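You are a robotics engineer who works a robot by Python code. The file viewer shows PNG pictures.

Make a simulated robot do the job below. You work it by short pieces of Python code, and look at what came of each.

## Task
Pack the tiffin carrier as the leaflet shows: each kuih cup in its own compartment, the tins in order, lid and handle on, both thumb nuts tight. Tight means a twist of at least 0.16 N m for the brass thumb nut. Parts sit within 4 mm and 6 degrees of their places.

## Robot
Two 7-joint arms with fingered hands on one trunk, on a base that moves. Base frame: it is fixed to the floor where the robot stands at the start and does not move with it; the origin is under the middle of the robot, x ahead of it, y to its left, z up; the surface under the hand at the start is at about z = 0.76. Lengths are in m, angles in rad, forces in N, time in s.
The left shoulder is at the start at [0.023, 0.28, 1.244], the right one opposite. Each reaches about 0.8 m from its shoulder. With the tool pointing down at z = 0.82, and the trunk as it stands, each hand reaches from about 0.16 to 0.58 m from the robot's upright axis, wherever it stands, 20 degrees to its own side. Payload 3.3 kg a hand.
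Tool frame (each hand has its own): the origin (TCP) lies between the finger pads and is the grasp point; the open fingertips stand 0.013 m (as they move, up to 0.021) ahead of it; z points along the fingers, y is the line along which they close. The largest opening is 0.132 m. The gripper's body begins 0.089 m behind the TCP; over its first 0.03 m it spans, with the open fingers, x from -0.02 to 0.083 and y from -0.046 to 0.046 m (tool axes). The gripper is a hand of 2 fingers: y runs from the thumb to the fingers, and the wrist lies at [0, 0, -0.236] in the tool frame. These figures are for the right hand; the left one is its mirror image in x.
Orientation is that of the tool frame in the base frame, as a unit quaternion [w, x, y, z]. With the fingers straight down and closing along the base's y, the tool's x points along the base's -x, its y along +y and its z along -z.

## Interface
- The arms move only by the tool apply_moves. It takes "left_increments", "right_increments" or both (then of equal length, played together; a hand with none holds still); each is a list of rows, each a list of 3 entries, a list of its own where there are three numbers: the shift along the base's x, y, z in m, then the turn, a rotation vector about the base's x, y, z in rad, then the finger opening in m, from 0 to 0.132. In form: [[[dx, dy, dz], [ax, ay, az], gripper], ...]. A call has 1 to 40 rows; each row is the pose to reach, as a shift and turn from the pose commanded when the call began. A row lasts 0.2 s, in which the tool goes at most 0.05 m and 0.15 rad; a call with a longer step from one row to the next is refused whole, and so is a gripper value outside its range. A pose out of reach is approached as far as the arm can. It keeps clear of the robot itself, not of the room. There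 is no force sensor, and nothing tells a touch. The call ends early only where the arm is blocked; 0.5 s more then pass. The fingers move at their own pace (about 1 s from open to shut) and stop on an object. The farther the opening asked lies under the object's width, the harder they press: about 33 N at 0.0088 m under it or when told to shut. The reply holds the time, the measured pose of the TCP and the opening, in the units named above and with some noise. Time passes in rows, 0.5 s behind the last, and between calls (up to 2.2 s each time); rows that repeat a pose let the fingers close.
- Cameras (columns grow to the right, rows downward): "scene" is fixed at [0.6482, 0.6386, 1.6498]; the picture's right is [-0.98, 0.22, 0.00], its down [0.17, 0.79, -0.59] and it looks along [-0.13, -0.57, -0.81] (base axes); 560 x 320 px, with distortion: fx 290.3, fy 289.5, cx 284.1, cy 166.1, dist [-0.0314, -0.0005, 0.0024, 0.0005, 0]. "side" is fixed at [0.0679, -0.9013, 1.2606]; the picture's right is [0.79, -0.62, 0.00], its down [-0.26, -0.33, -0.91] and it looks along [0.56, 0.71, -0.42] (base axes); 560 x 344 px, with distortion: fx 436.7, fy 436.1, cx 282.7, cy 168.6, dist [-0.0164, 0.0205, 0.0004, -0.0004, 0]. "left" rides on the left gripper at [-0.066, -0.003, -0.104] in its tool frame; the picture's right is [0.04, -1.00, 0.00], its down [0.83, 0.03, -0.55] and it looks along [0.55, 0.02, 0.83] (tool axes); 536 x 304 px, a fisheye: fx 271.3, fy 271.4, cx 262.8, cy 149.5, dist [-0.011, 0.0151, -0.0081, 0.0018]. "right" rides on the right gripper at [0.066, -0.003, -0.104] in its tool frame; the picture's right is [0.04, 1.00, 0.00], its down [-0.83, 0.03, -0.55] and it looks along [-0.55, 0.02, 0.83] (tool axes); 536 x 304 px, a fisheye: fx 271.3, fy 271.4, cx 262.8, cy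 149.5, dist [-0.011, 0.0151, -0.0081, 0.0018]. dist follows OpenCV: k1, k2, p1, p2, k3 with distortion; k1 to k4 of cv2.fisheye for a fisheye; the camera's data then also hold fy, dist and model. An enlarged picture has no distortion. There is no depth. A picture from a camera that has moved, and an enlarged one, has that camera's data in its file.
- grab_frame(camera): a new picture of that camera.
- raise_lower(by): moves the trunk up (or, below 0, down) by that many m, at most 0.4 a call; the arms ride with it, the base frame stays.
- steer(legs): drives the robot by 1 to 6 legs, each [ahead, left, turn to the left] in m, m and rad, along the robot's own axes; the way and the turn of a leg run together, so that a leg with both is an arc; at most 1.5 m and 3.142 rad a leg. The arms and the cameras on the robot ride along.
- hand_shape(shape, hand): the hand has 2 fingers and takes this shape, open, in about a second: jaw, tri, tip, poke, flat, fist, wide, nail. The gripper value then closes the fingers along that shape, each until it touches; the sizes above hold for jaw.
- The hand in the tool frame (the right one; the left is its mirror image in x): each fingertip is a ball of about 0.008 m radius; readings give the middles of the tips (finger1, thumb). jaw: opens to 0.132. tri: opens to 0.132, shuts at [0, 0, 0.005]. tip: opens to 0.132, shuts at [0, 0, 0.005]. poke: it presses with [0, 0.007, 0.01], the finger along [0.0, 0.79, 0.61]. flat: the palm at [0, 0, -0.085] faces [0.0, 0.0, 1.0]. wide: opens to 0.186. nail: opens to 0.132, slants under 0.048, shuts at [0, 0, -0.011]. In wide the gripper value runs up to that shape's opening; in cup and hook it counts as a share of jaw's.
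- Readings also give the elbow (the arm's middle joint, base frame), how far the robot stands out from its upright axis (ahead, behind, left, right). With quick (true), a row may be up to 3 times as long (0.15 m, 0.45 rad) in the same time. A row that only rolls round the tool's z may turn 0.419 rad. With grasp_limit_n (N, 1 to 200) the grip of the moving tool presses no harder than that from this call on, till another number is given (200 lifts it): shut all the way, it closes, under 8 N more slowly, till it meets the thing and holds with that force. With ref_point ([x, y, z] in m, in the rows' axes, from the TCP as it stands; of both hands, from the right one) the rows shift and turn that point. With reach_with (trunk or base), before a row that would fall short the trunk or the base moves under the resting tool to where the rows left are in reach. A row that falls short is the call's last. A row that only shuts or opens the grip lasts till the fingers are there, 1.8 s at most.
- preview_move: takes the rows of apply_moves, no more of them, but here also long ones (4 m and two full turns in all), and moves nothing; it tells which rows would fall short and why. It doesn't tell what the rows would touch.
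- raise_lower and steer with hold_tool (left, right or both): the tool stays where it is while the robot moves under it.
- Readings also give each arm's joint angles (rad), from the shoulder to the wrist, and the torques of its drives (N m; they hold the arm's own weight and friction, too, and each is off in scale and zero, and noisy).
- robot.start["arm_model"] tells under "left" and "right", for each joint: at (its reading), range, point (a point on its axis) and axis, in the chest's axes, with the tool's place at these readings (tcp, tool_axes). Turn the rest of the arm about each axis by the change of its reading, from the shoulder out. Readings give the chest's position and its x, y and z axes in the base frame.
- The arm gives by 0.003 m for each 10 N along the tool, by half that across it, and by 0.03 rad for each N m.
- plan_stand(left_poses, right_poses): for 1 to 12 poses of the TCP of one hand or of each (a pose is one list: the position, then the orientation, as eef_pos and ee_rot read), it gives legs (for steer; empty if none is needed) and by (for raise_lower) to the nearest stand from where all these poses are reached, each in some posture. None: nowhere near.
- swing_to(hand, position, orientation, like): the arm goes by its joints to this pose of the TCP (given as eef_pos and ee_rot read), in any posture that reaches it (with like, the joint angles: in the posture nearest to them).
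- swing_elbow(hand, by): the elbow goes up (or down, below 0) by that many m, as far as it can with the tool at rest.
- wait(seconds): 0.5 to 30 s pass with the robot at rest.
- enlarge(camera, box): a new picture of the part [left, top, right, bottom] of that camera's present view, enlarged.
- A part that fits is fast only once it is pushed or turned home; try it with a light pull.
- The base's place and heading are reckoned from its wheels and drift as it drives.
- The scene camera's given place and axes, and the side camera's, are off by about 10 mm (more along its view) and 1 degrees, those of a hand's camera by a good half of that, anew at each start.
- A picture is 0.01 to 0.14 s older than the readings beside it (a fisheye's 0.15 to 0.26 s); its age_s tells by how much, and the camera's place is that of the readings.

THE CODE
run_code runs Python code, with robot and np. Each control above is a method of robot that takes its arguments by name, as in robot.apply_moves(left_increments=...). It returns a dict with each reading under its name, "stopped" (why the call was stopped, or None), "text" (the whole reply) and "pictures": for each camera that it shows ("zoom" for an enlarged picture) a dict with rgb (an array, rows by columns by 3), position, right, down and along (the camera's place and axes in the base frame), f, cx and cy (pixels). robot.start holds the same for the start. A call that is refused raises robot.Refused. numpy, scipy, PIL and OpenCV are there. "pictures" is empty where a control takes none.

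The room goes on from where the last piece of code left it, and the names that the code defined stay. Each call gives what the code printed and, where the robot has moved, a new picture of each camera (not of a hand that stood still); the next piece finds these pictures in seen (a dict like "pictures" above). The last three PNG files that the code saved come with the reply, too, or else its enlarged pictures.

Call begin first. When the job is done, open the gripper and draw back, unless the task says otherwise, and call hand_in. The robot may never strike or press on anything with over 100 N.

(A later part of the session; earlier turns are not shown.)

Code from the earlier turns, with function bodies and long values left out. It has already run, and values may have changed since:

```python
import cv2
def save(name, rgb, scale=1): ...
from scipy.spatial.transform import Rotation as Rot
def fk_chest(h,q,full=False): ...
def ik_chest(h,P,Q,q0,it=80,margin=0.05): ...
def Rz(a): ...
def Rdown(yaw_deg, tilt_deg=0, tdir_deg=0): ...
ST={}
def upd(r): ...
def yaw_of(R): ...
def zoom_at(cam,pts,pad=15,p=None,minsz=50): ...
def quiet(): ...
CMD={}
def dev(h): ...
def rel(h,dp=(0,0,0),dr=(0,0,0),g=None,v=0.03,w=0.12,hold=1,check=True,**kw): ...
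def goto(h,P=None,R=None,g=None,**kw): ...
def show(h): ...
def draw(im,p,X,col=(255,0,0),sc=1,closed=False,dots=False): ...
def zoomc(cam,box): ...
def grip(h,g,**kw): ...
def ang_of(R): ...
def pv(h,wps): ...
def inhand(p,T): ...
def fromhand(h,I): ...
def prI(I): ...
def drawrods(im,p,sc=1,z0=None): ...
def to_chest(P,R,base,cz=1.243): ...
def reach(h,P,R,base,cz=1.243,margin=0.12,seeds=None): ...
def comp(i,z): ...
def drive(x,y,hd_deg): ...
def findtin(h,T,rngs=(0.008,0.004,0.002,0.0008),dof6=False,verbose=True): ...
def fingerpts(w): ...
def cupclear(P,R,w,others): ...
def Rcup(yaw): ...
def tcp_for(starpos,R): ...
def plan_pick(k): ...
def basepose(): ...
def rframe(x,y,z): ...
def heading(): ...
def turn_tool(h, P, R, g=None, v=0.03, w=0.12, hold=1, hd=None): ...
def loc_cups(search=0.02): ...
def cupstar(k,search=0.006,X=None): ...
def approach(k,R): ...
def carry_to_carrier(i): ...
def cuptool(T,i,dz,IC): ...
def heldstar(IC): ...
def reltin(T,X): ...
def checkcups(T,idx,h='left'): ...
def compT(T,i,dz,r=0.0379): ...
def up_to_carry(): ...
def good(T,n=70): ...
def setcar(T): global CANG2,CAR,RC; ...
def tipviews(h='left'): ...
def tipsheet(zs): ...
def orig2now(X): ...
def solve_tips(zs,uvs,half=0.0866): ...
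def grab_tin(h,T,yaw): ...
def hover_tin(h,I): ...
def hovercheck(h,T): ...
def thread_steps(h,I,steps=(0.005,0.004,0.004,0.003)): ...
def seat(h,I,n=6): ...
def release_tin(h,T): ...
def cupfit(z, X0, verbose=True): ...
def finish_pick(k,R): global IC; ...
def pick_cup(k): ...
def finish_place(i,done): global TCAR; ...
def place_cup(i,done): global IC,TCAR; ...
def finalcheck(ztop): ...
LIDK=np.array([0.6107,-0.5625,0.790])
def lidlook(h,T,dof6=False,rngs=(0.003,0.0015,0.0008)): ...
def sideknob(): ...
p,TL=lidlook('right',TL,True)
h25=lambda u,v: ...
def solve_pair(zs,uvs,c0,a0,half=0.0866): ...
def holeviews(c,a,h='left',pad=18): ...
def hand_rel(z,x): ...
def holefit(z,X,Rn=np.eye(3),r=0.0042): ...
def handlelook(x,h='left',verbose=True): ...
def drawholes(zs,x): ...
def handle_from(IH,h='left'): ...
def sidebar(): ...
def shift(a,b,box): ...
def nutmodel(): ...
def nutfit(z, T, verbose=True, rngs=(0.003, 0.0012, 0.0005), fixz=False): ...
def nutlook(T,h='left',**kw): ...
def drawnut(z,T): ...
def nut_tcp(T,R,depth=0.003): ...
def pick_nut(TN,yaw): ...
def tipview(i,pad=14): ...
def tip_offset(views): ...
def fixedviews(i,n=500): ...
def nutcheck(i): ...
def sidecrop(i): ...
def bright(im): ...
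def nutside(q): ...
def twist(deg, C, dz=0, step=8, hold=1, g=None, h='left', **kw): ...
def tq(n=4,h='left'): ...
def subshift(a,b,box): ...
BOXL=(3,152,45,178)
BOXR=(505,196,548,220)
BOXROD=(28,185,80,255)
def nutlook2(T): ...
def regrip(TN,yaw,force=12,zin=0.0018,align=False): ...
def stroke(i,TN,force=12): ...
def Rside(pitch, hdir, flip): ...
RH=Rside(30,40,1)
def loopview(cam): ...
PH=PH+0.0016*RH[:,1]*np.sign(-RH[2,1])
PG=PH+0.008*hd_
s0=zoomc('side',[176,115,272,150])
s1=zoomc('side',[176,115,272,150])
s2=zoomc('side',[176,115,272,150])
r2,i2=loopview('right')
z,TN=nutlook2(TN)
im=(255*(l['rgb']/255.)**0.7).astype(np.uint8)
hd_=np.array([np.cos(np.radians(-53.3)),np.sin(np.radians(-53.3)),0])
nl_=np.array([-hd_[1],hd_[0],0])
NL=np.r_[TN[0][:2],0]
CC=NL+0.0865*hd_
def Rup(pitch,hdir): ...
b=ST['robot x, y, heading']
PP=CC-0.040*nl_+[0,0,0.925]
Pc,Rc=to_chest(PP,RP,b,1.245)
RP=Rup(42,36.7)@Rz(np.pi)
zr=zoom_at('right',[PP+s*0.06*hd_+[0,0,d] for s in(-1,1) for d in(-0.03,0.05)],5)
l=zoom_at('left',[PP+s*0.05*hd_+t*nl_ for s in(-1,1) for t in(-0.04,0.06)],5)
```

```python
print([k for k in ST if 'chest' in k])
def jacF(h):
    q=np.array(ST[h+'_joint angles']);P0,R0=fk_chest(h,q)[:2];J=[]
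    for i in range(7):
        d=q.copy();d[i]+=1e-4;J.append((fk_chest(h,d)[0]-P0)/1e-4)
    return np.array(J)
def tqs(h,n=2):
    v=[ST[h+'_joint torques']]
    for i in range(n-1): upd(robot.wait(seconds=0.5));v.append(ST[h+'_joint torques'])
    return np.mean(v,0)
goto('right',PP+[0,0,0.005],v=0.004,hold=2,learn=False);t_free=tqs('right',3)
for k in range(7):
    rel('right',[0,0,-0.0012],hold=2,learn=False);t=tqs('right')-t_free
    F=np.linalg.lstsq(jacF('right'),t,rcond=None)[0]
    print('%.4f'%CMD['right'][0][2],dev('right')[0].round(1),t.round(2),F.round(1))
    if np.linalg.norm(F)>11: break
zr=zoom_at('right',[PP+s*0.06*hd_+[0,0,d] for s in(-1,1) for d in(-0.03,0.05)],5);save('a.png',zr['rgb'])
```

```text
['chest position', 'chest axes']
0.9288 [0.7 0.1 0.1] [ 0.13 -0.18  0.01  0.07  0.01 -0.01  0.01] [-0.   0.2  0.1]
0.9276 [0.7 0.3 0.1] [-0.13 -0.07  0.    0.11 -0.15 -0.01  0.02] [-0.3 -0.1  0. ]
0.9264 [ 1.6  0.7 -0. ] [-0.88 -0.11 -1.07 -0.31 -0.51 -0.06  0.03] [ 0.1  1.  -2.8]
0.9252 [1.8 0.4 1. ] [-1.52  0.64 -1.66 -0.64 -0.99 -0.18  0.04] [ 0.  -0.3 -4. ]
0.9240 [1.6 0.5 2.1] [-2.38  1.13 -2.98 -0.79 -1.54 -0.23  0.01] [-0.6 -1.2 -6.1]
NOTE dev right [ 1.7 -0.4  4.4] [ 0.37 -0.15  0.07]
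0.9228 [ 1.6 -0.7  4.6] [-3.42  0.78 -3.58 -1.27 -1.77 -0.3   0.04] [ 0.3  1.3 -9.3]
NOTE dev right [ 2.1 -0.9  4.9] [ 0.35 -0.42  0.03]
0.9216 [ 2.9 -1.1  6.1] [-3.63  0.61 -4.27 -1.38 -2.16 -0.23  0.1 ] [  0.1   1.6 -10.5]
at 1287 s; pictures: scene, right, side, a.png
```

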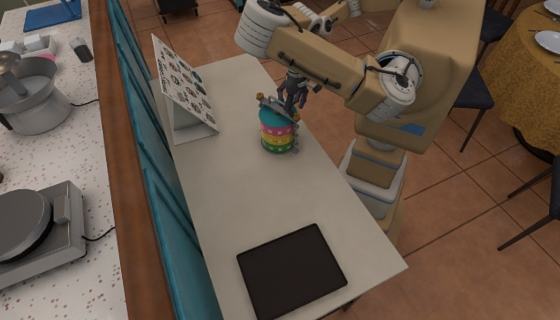

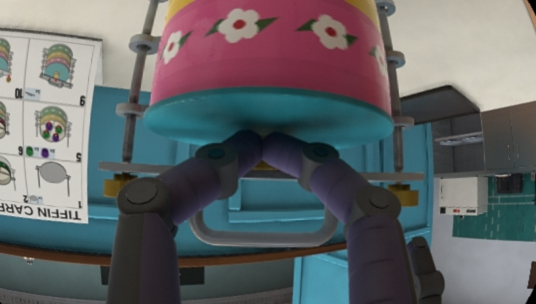

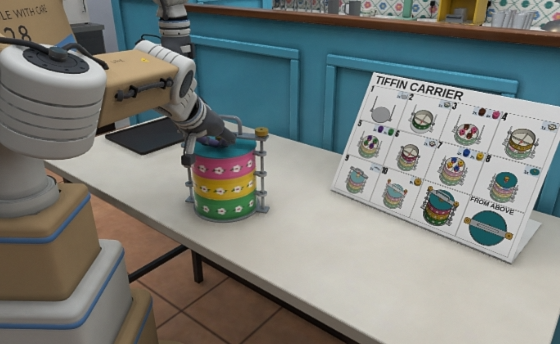

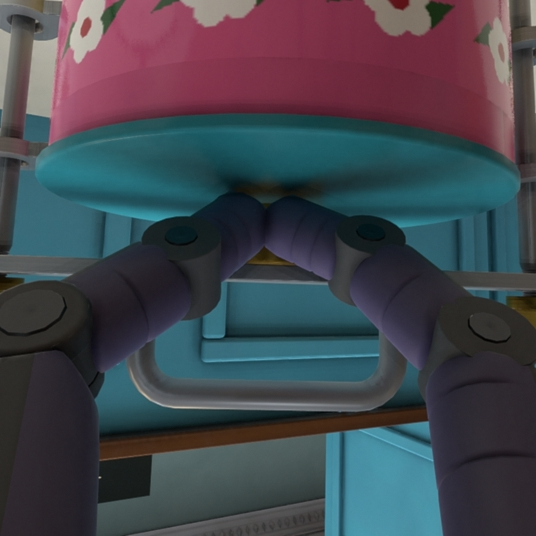

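```python
z,TN=nutlook2(TN);print(TN[0],ang_of(TN[1]),TN[2])
goto('left',TN[0]+[0,0,0.010],Rdown(127),v=0.008,hold=2,learn=False);z,TN=nutlook2(TN)
goto('left',TN[0]+[0,0,0.0022],v=0.004,hold=2,learn=False);z,TN=nutlook2(TN);prI(inhand(z,TN))
def rnut(i,n=None):
    X=np.r_[(CC+(2*i-1)*0.0865*hd_)[:2],0.942];zz=zoom_at('right',[X],20,minsz=40);return (255*(cv2.resize(zz['rgb'],(360,360))[::-1,::-1]/255.)**0.7).astype(np.uint8)
def slowstroke(TN,yh=127,n=3,step=20,force=12,lim=-0.24,align=False):
    TN,I0=regrip(TN,yh,force,align=align);C=fromhand('left',I0)[0];out=[tq(2)]
    for k in range(n):
        twist(-step,C,dz=-0.001*step/360,step=5,hold=2);out.append(tq(2))
        if out[-1]<lim: break
    z,TN=nutlook2(fromhand('left',I0));I1=inhand(z,TN)
    print('tq',out,'top %.4f'%TN[0][2],TN[0][:2],'ang in hand %.1f -> %.1f'%(ang_of(I0[1])%30,ang_of(I1[1])%30),'hand',(I1[0]*1000).round(1),'yaw %.1f'%yaw_of(CMD['left'][1]),'nut ang %.1f'%(ang_of(TN[1])%30))
    return TN,out[-1]<lim
ims=[rnut(1),rnut(0)]
TN,hit=slowstroke(TN);ims.append(rnut(0))
print(np.linalg.lstsq(jacF('right'),tqs('right')-t_free,rcond=None)[0])
save('a.png',np.hstack(ims))
```

```text
[ 0.4542 -0.0738  0.9546] -44.28217254411839 69
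in hand [ 0.19 -0.65  2.75] ang -8.98 tilt [-0.09 -0.04]
tq [-0.135, -0.17, -0.14, -0.16] top 0.9534 [ 0.4539 -0.0734] ang in hand 21.3 -> 20.3 hand [0.1 1.5 1.5] yaw 67.0 nut ang 16.6
[  0.9285   0.0658 -10.8771]
at 1301 s; pictures: scene, left, side, a.png
```

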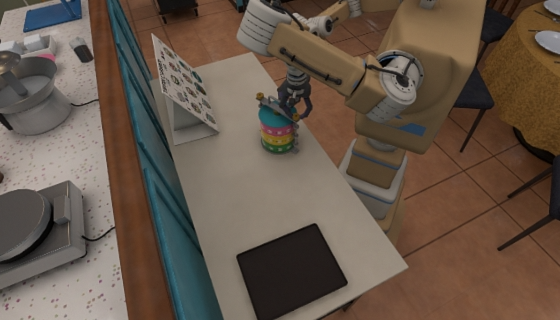

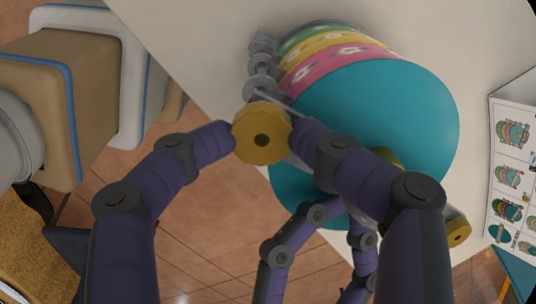

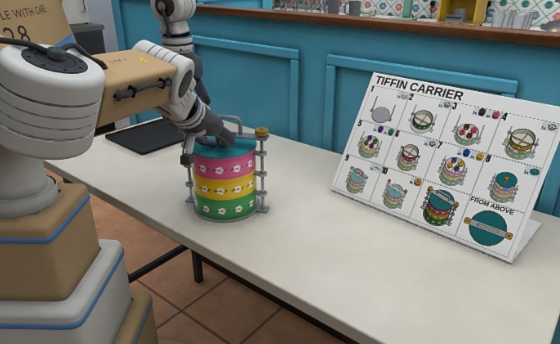

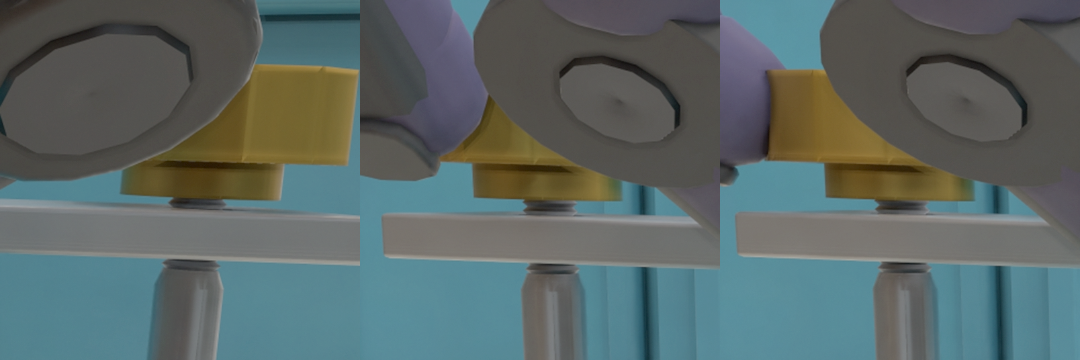

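```python
ims=[]
for k in range(3):
    TN,hit=slowstroke(TN,n=4,step=15);ims.append(rnut(0))
    if hit: break
print(np.linalg.lstsq(jacF('right'),tqs('right')-t_free,rcond=None)[0])
save('a.png',np.hstack(ims))
```

```text
tq [-0.085, -0.12, -0.125, -0.145, -0.115] top 0.9538 [ 0.4542 -0.0737] ang in hand 20.3 -> 9.0 hand [ 0.  -0.1  1.8] yaw 67.0 nut ang 27.9
tq [-0.135, -0.125, -0.125, -0.135, -0.09] top 0.9537 [ 0.4539 -0.0739] ang in hand 8.8 -> 2.7 hand [-0.3  0.8  2.2] yaw 67.0 nut ang 4.3
tq [-0.13, -0.15, -0.16, -0.125, -0.135] top 0.9532 [ 0.4537 -0.073 ] ang in hand 2.5 -> 1.9 hand [-0.9  0.5  2. ] yaw 67.0 nut ang 4.9
[  0.3075   0.0746 -11.2606]
at 1338 s; pictures: scene, side, a.png
```

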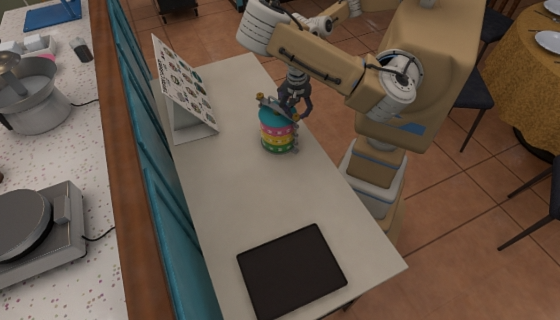

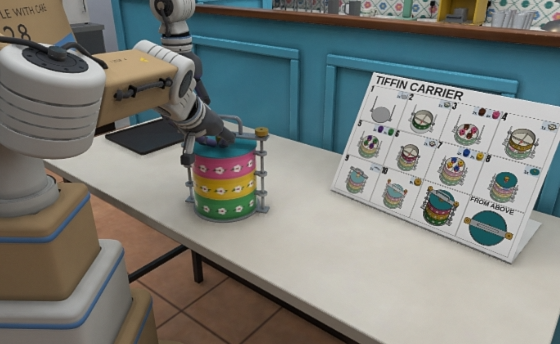

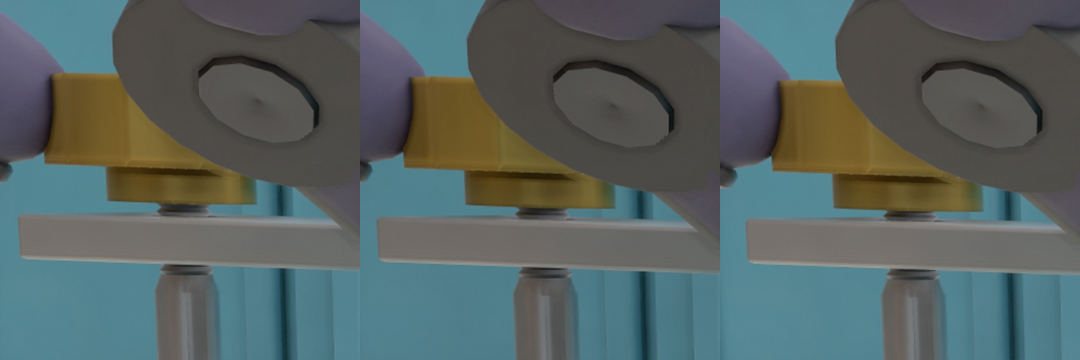

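```python
ims=[]
for k in range(3):
    TN,hit=slowstroke(TN,n=6,step=10,lim=-0.22);ims.append(rnut(0))
    if hit: break
print(np.linalg.lstsq(jacF('right'),tqs('right')-t_free,rcond=None)[0])
save('a.png',np.hstack(ims))
```

```text
tq [-0.18, -0.15, -0.21, -0.285] top 0.9531 [ 0.4544 -0.0736] ang in hand 2.2 -> 26.2 hand [0.1 0.7 1.4] yaw 97.0 nut ang 11.0
[  0.3769   0.2131 -11.1601]
at 1349 s; pictures: scene, left, side, a.png
```

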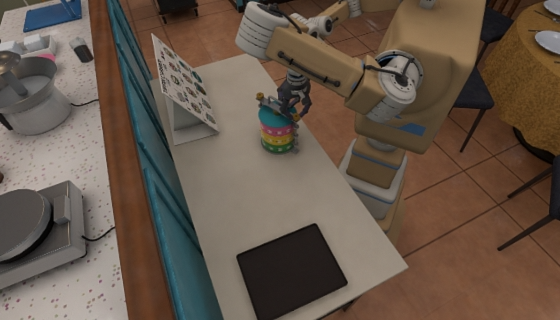

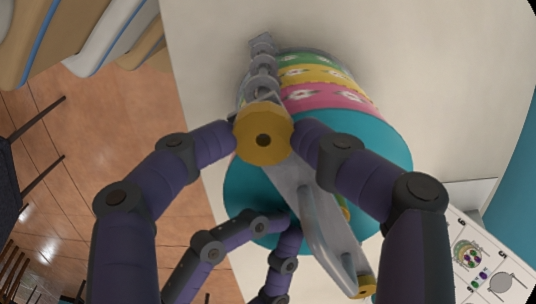

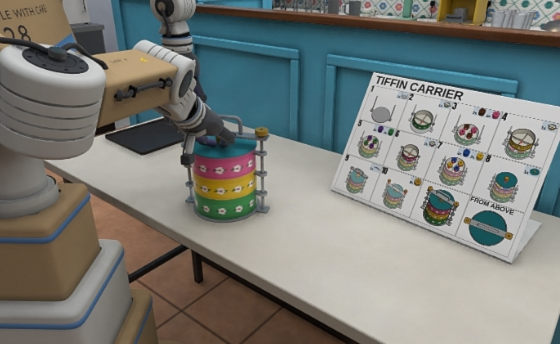

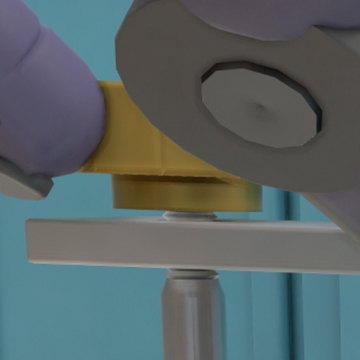

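```python
def tighten(TN,yh,force=26,target=-0.42,nmax=10,step=3):
    TN,I0=regrip(TN,yh,force,zin=0.001,align=True);grip('left',0.016);C=fromhand('left',I0)[0]
    z,T=nutlook2(TN);print('width',ST['left_gripper_width'],'yaw %.1f'%yaw_of(CMD['left'][1]),'nut ang before grip %.1f'%(ang_of(TN[1])%30),'after %.1f'%(ang_of(T[1])%30),T[2],'tq',tq(4),dev('left'))
    for k in range(nmax):
        twist(-step,C,step=1.5,hold=2);t=tq(4);z,T=nutlook2(T)
        print('turned',(k+1)*step,'tq',t,'nut ang %.1f'%(ang_of(T[1])%30),T[2],(inhand(z,T)[0]*1000).round(1),'dev',dev('left')[0].round(1),dev('left')[1].round(2),'w',ST['left_gripper_width'])
        if t<target: break
    return T,z
TN,z=tighten(TN,127,nmax=6)
print(np.linalg.lstsq(jacF('right'),tqs('right')-t_free,rcond=None)[0])
save('a.png',np.hstack([rnut(0),cv2.resize(drawnut(z,TN),(360,360))]))
```

```text
width 0.022 yaw 101.1 nut ang before grip 11.2 after 11.1 52 tq -0.207 (array([ 0.7942,  0.145 , -0.168 ]), array([-0.1001,  0.1937,  0.1143]))
turned 3 tq -0.307 nut ang 10.7 52 [0.  0.9 1.2] dev [ 0.9  0.3 -0.2] [-0.08  0.03  0.19] w 0.0221
turned 6 tq -0.34 nut ang 8.5 52 [0.  1.  1.2] dev [ 1.   0.2 -0.2] [-0.08 -0.13  0.43] w 0.0221
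turned 9 tq -0.368 nut ang 6.2 53 [0.  1.  1.2] dev [ 1.   0.2 -0.2] [-0.   -0.04  0.67] w 0.022
turned 12 tq -0.407 nut ang 3.8 54 [0.2 0.9 1.2] dev [ 0.9  0.3 -0.2] [-0.    0.12  0.59] w 0.0221
turned 15 tq -0.385 nut ang 0.8 55 [0.1 0.8 1.1] dev [ 0.8  0.3 -0.3] [-0.01 -0.04  0.35] w 0.0221
turned 18 tq -0.438 nut ang 28.0 54 [0.1 1.  1.2] dev [ 0.9  0.3 -0.2] [0.16 0.11 0.43] w 0.0221
[  0.2493   0.7099 -11.3583]
at 1374 s; pictures: scene, left, side, a.png
```

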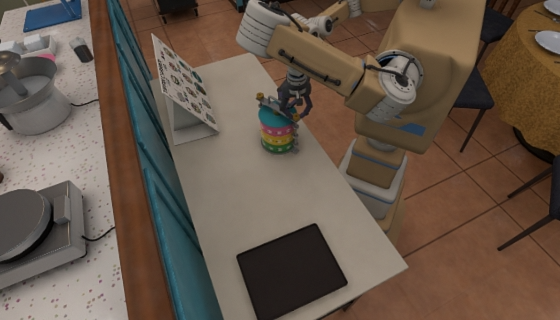

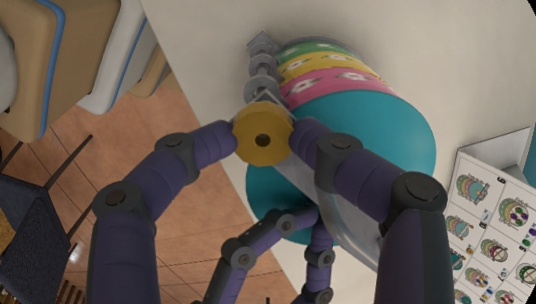

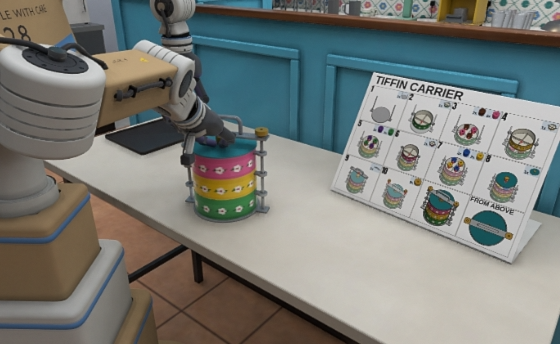

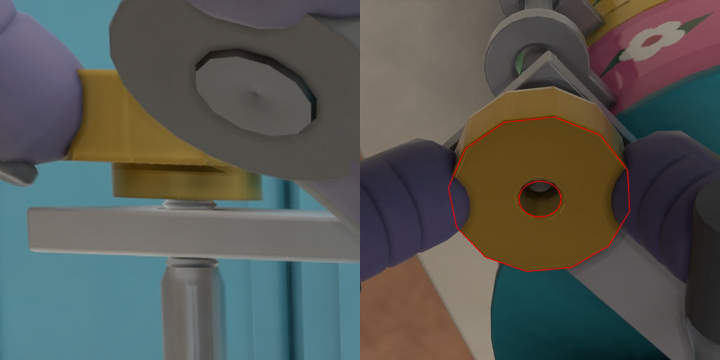

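```python
grip('left',0.036);z,TN=nutlook2(TN);print('after release',ang_of(TN[1])%30,TN[0],TN[2],'tq',tq(4));TNL=TN
twist(100-yaw_of(CMD['left'][1]),TN[0],step=10,hold=1)
rel('left',[0,0,1.035-CMD['left'][0][2]],v=0.015,hold=2,learn=False)
NR=np.r_[(CC+0.0865*hd_)[:2],0.953];print(NR)
print(pv('left',[(np.r_[NR[:2],1.035],Rdown(100)),(np.r_[NR[:2],0.955],Rdown(100)),(np.r_[NR[:2],0.955],Rdown(70))]))
print(ST['left_elbow'] if 'left_elbow' in ST else [k for k in ST if 'elbow' in k]);show('right')
print(np.linalg.lstsq(jacF('right'),tqs('right')-t_free,rcond=None)[0]);quiet()
```

```text
after release 28.184807845400528 [ 0.4541 -0.0736  0.9534] 70 tq -0.11
[ 0.5576 -0.2122  0.953 ]
every row is in reach
[0.5566, 0.0967, 1.4016]
right cmd [ 0.4738 -0.1667  0.9216] yaw 36.7 z [ 0.596  0.445 -0.669] dev [1.9 1.3 5.4] [ 0.48 -0.49  0.06] w 0.0037 q [ 1.21  0.28 -1.55  1.71 -0.65 -0.29 -0.24] chest z 1.2457
[  0.4662   0.6654 -11.5896]
at 1380 s; pictures: scene, left, side, q.png
```

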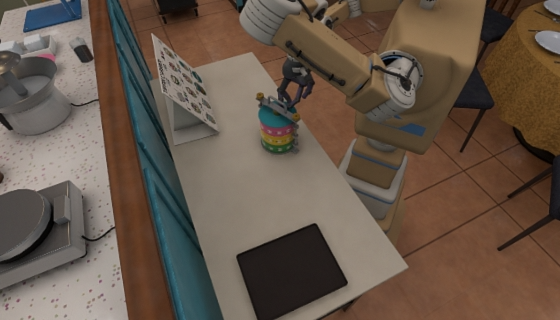

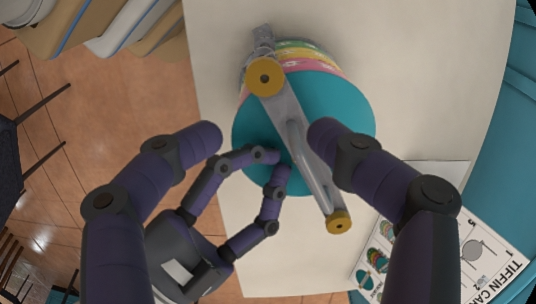

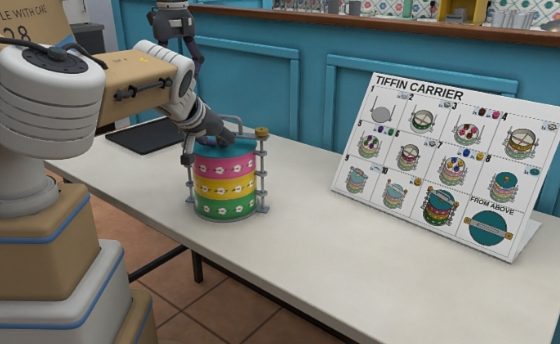

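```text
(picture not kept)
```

```python
goto('left',np.r_[NR[:2],1.035],Rdown(150),v=0.015,w=0.1,hold=2);show('left')
goto('left',np.r_[NR[:2],0.995],v=0.01,hold=3,learn=False)
z,TN=nutlook2((NR,Rz(0)));print(TN[0],ang_of(TN[1]),TN[2]);show('right')
print(np.linalg.lstsq(jacF('right'),tqs('right')-t_free,rcond=None)[0])
save('a.png',np.hstack([rnut(1),cv2.resize(drawnut(z,TN),(360,360))]))
```

```text
left cmd [ 0.5574 -0.2122  1.035 ] yaw 150.0 z [ 0.    -0.001 -1.   ] dev [-0.5  0.2 -0.2] [-0.2  -0.04 -0.01] w 0.0369 q [ 2.03 -0.07 -2.11  1.08 -1.27  0.65  1.32] chest z 1.2473
[ 0.5543 -0.2155  0.9541] -21.034613662858998 72
right cmd [ 0.4738 -0.1667  0.9216] yaw 36.7 z [ 0.596  0.445 -0.669] dev [ 2.4 -0.9  7.1] [ 0.38 -0.52  0.02] w 0.0039 q [ 1.21  0.28 -1.55  1.71 -0.64 -0.29 -0.24] chest z 1.2473
[  0.3704   1.3048 -11.8746]
at 1386 s; pictures: scene, left, side, a.png
```

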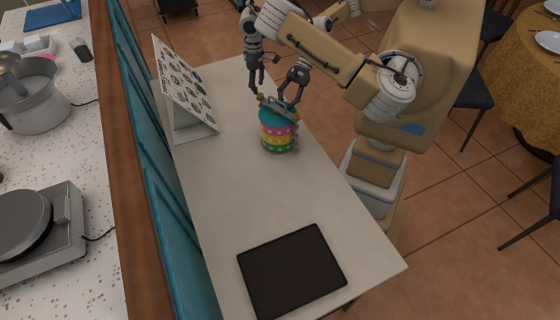

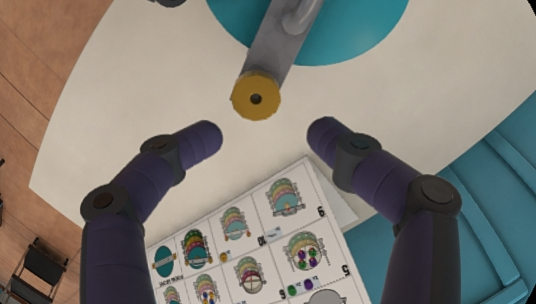

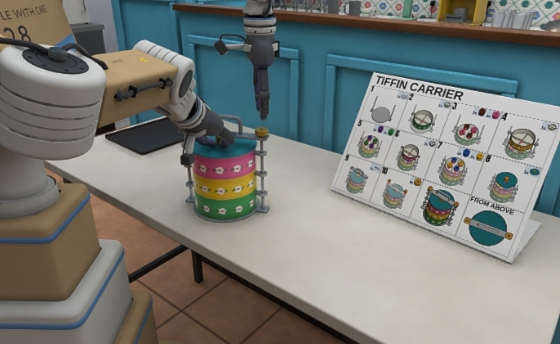

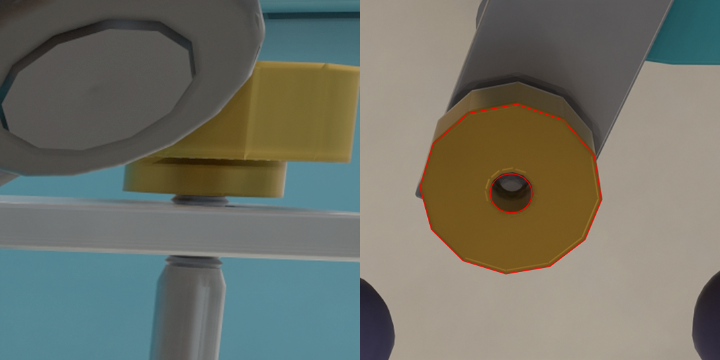

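```python
goto('left',TN[0]+[0,0,0.012],Rdown(159),v=0.008,hold=2,learn=False);z,TN=nutlook2(TN)
goto('left',TN[0]+[0,0,0.002],v=0.004,hold=2,learn=False);z,TN=nutlook2(TN);prI(inhand(z,TN));base_t=tq(8);print('free torque',base_t)
s0=zoomc('side',[176,115,280,225])
TN,z=tighten(TN,159,nmax=7,target=min(base_t,-0.125)-0.29)
s1=zoomc('side',[176,115,280,225])
print(np.linalg.lstsq(jacF('right'),tqs('right')-t_free,rcond=None)[0])
save('a.png',np.hstack([rnut(1),cv2.resize(drawnut(z,TN),(360,360))]));save('b.png',np.hstack([s0['rgb'],s1['rgb']]))
```

```text
in hand [-0.69 -0.1   1.72] ang -0.16 tilt [-0.12 -0.01]
free torque -0.124
width 0.0233 yaw 159.0 nut ang before grip 9.0 after 9.0 56 tq -0.052 (array([ 0.3803,  0.8817, -1.0766]), array([ 0.2672,  0.1836, -0.5632]))
turned 3 tq -0.163 nut ang 8.5 56 [-0.3  0.2  0.5] dev [ 0.4  0.8 -1. ] [ 0.2  -0.16  0.1 ] w 0.0233
turned 6 tq -0.247 nut ang 8.7 54 [-0.5  0.3  1. ] dev [ 0.  -0.7 -0.5] [0.36 0.03 0.18] w 0.0225
turned 9 tq -0.29 nut ang 8.7 53 [-0.5  0.5  1. ] dev [ 0.1 -0.4 -0.5] [-0.19  0.17  0.45] w 0.0225
turned 12 tq -0.305 nut ang 8.8 54 [-0.8  0.5  1.2] dev [ 0.3 -0.7 -0.3] [0.07 0.22 0.48] w 0.0225
turned 15 tq -0.375 nut ang 8.3 58 [-0.4  0.7  1.5] dev [ 0.1 -0.4  0. ] [0.14 0.07 0.47] w 0.0226
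turned 18 tq -0.41 nut ang 6.7 54 [-0.4  0.5  1.3] dev [-0.1 -0.6 -0.2] [ 0.11 -0.04  0.46] w 0.0226
turned 21 tq -0.425 nut ang 4.1 53 [-0.6  0.6  1.4] dev [ 0.1 -0.7 -0.2] [0.25 0.02 0.67] w 0.0226
[  0.2382   0.8321 -11.1974]
at 1418 s; pictures: scene, left, side, a.png, b.png
```

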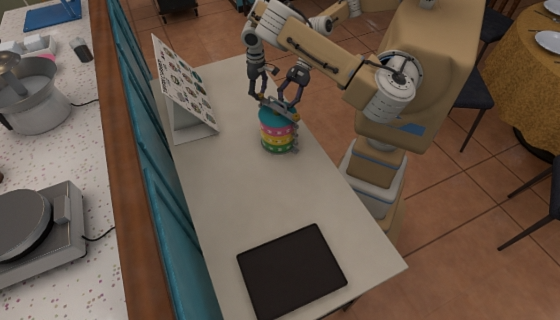

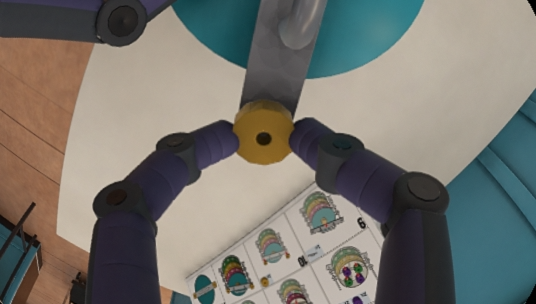

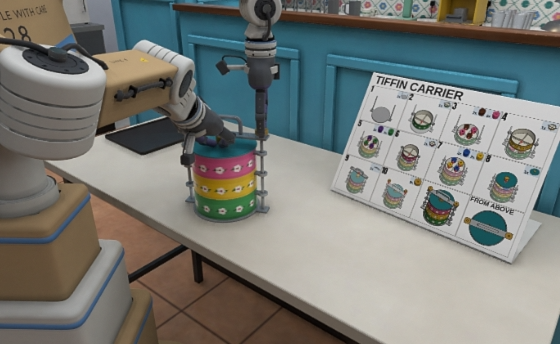

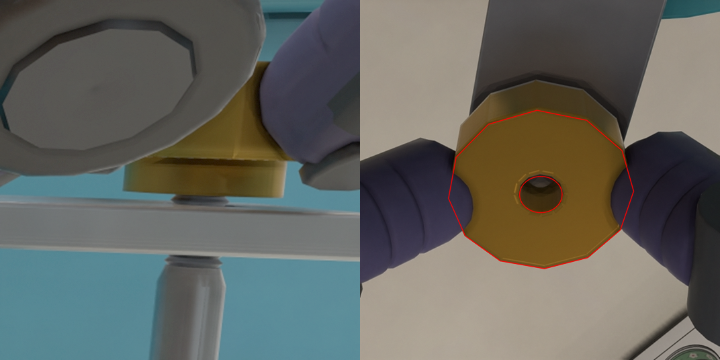

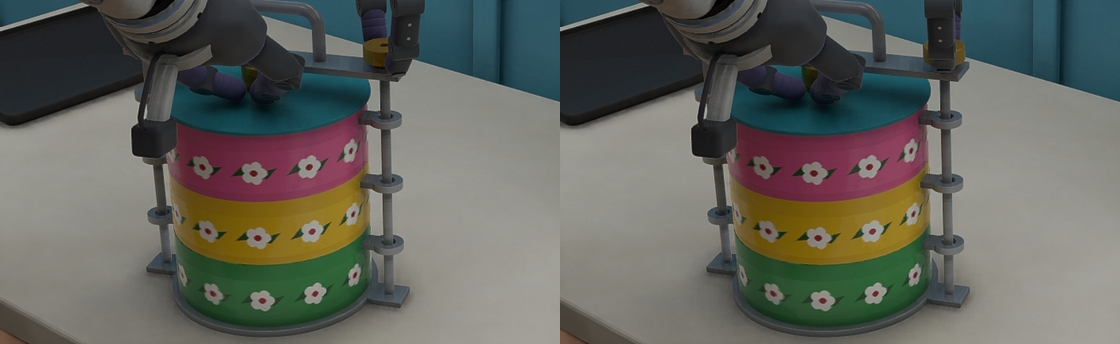

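```python
grip('left',0.036);z,TN=nutlook2(TN);print('after release',ang_of(TN[1])%30,TN[0],TN[2],'tq',tq(3));TNR=TN
rel('left',[0,0,1.04-CMD['left'][0][2]],v=0.012,hold=2,learn=False)
rel('right',[0,0,0.012],v=0.002,hold=2,learn=False)
ims=[rnut(0),rnut(1)]
rel('right',-0.10*RP[:,2]+[0,0,-0.03],v=0.012,hold=3);show('right')
zr=zoom_at('right',[np.r_[(CC+s*0.11*hd_)[:2],d] for s in(-1,1) for d in(0.83,0.985)],5);save('b.png',(255*(zr['rgb'][::-1,::-1]/255.)**0.8).astype(np.uint8))
z,T=nutlook2(TNR);print(ang_of(T[1])%30,T[0],T[2])
save('a.png',np.hstack(ims))
```

```text
after release 4.602996251612389 [ 0.5538 -0.2169  0.9523] 71 tq -0.137
right cmd [ 0.4142 -0.2112  0.9705] yaw 36.6 z [ 0.596  0.445 -0.669] dev [-0.3 -0.5  0.2] [0.17 0.06 0.02] w 0.0052 q [ 1.28  0.54 -1.47  2.02 -0.76 -0.26 -0.12] chest z 1.2457
4.411884611261183 [ 0.5579 -0.2193  0.9438] 46
at 1427 s; pictures: scene, right, left, side, b.png, a.png
```

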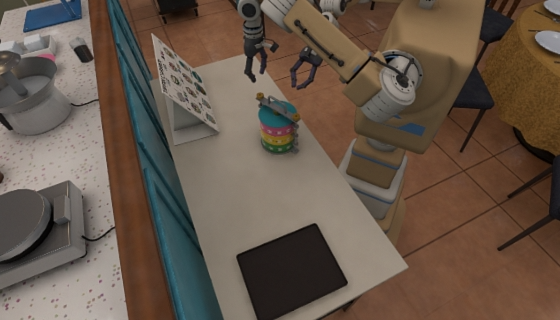

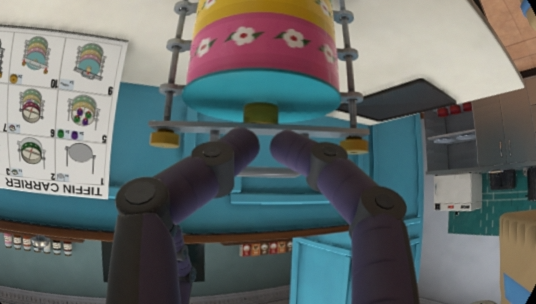

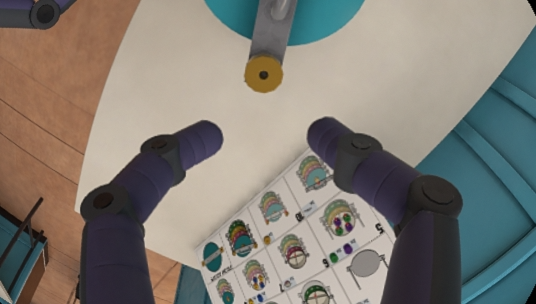

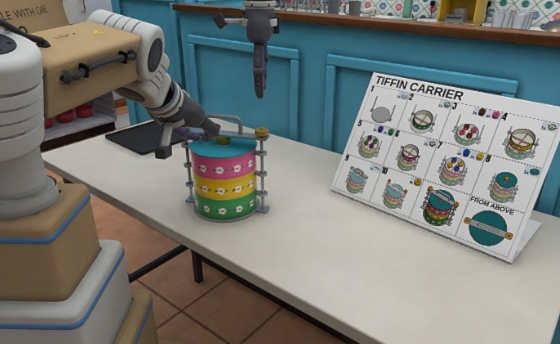

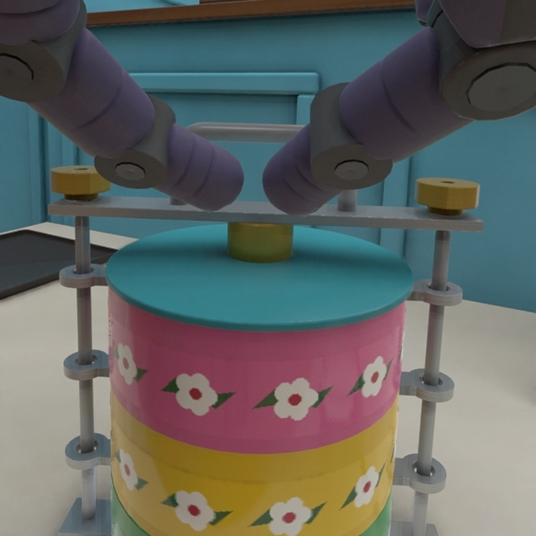

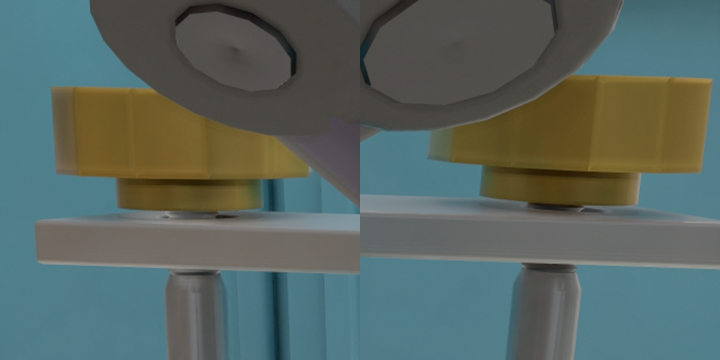

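```python
goto('right',rframe(0.36,-0.20,1.04),RP,v=0.02,hold=2);grip('right',0.08,grasp_limit_n=200)
rel('left',[0,0,0.03],v=0.015)
goto('left',rframe(0.42,0.33,1.07),Rdown(110),v=0.02,w=0.1,hold=2);grip('left',0.08,grasp_limit_n=200)
upd(robot.wait(seconds=5));show('left');show('right')
s=zoomc('side',[140,100,320,232]);c=zoomc('scene',[225,80,335,165]);lf=zoomc('side',[400,170,540,262])
f=lambda p:(255*(p['rgb']/255.)**0.8).astype(np.uint8)
save('a.png',f(s));save('b.png',f(c));save('c.png',f(lf))
```

```text
left cmd [ 0.6687 -0.011   1.0701] yaw 110.0 z [ 0.  0. -1.] dev [0.5 1.4 0.7] [ 0.16 -0.11  0.17] w 0.0777 q [ 2.34  0.58 -2.34  1.63 -1.23  0.59  0.41] chest z 1.2469
right cmd [ 0.275  -0.371   1.0401] yaw 36.7 z [ 0.596  0.444 -0.669] dev [1.  0.6 0.4] [0.22 0.16 0.19] w 0.0791 q [ 1.41  1.23 -1.34  2.14 -0.88  0.32 -0.32] chest z 1.2469
at 1443 s; pictures: scene, right, left, side, a.png, b.png, c.png
```

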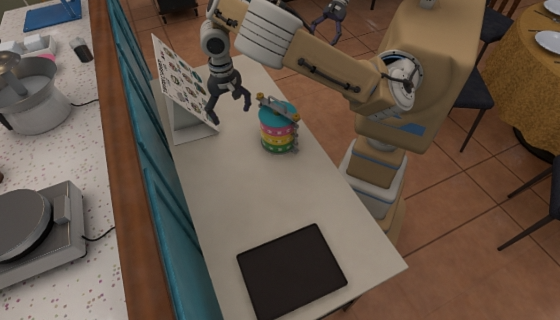

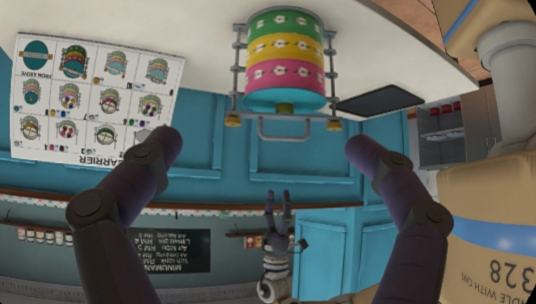

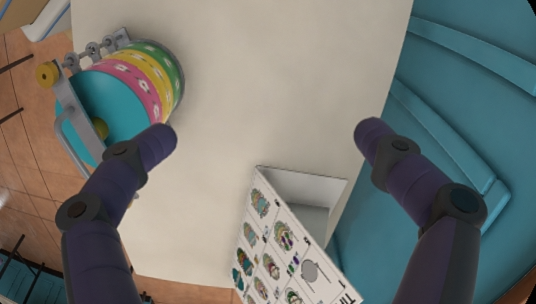

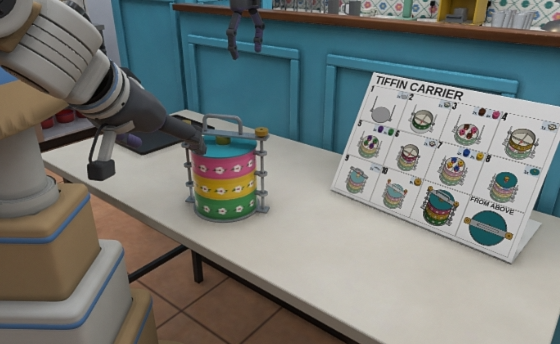

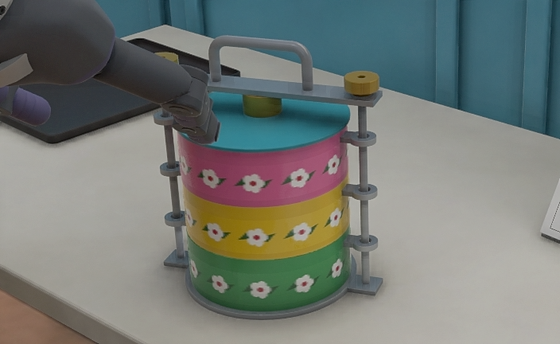

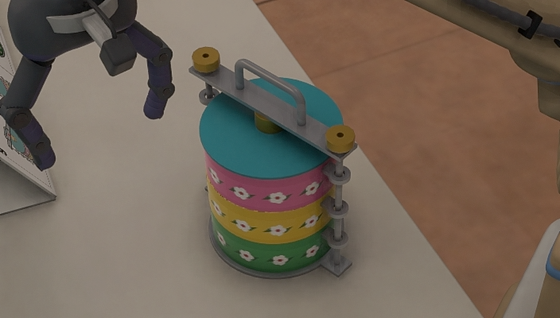

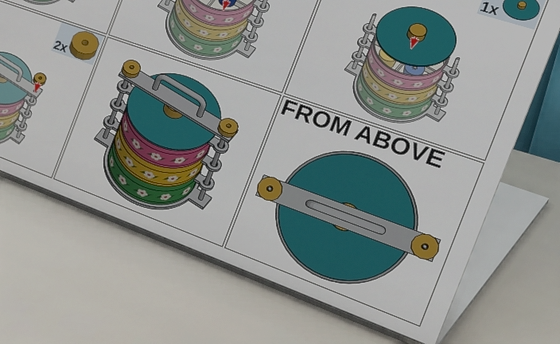

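Request:
hand_in()

```text
Handed in.
```

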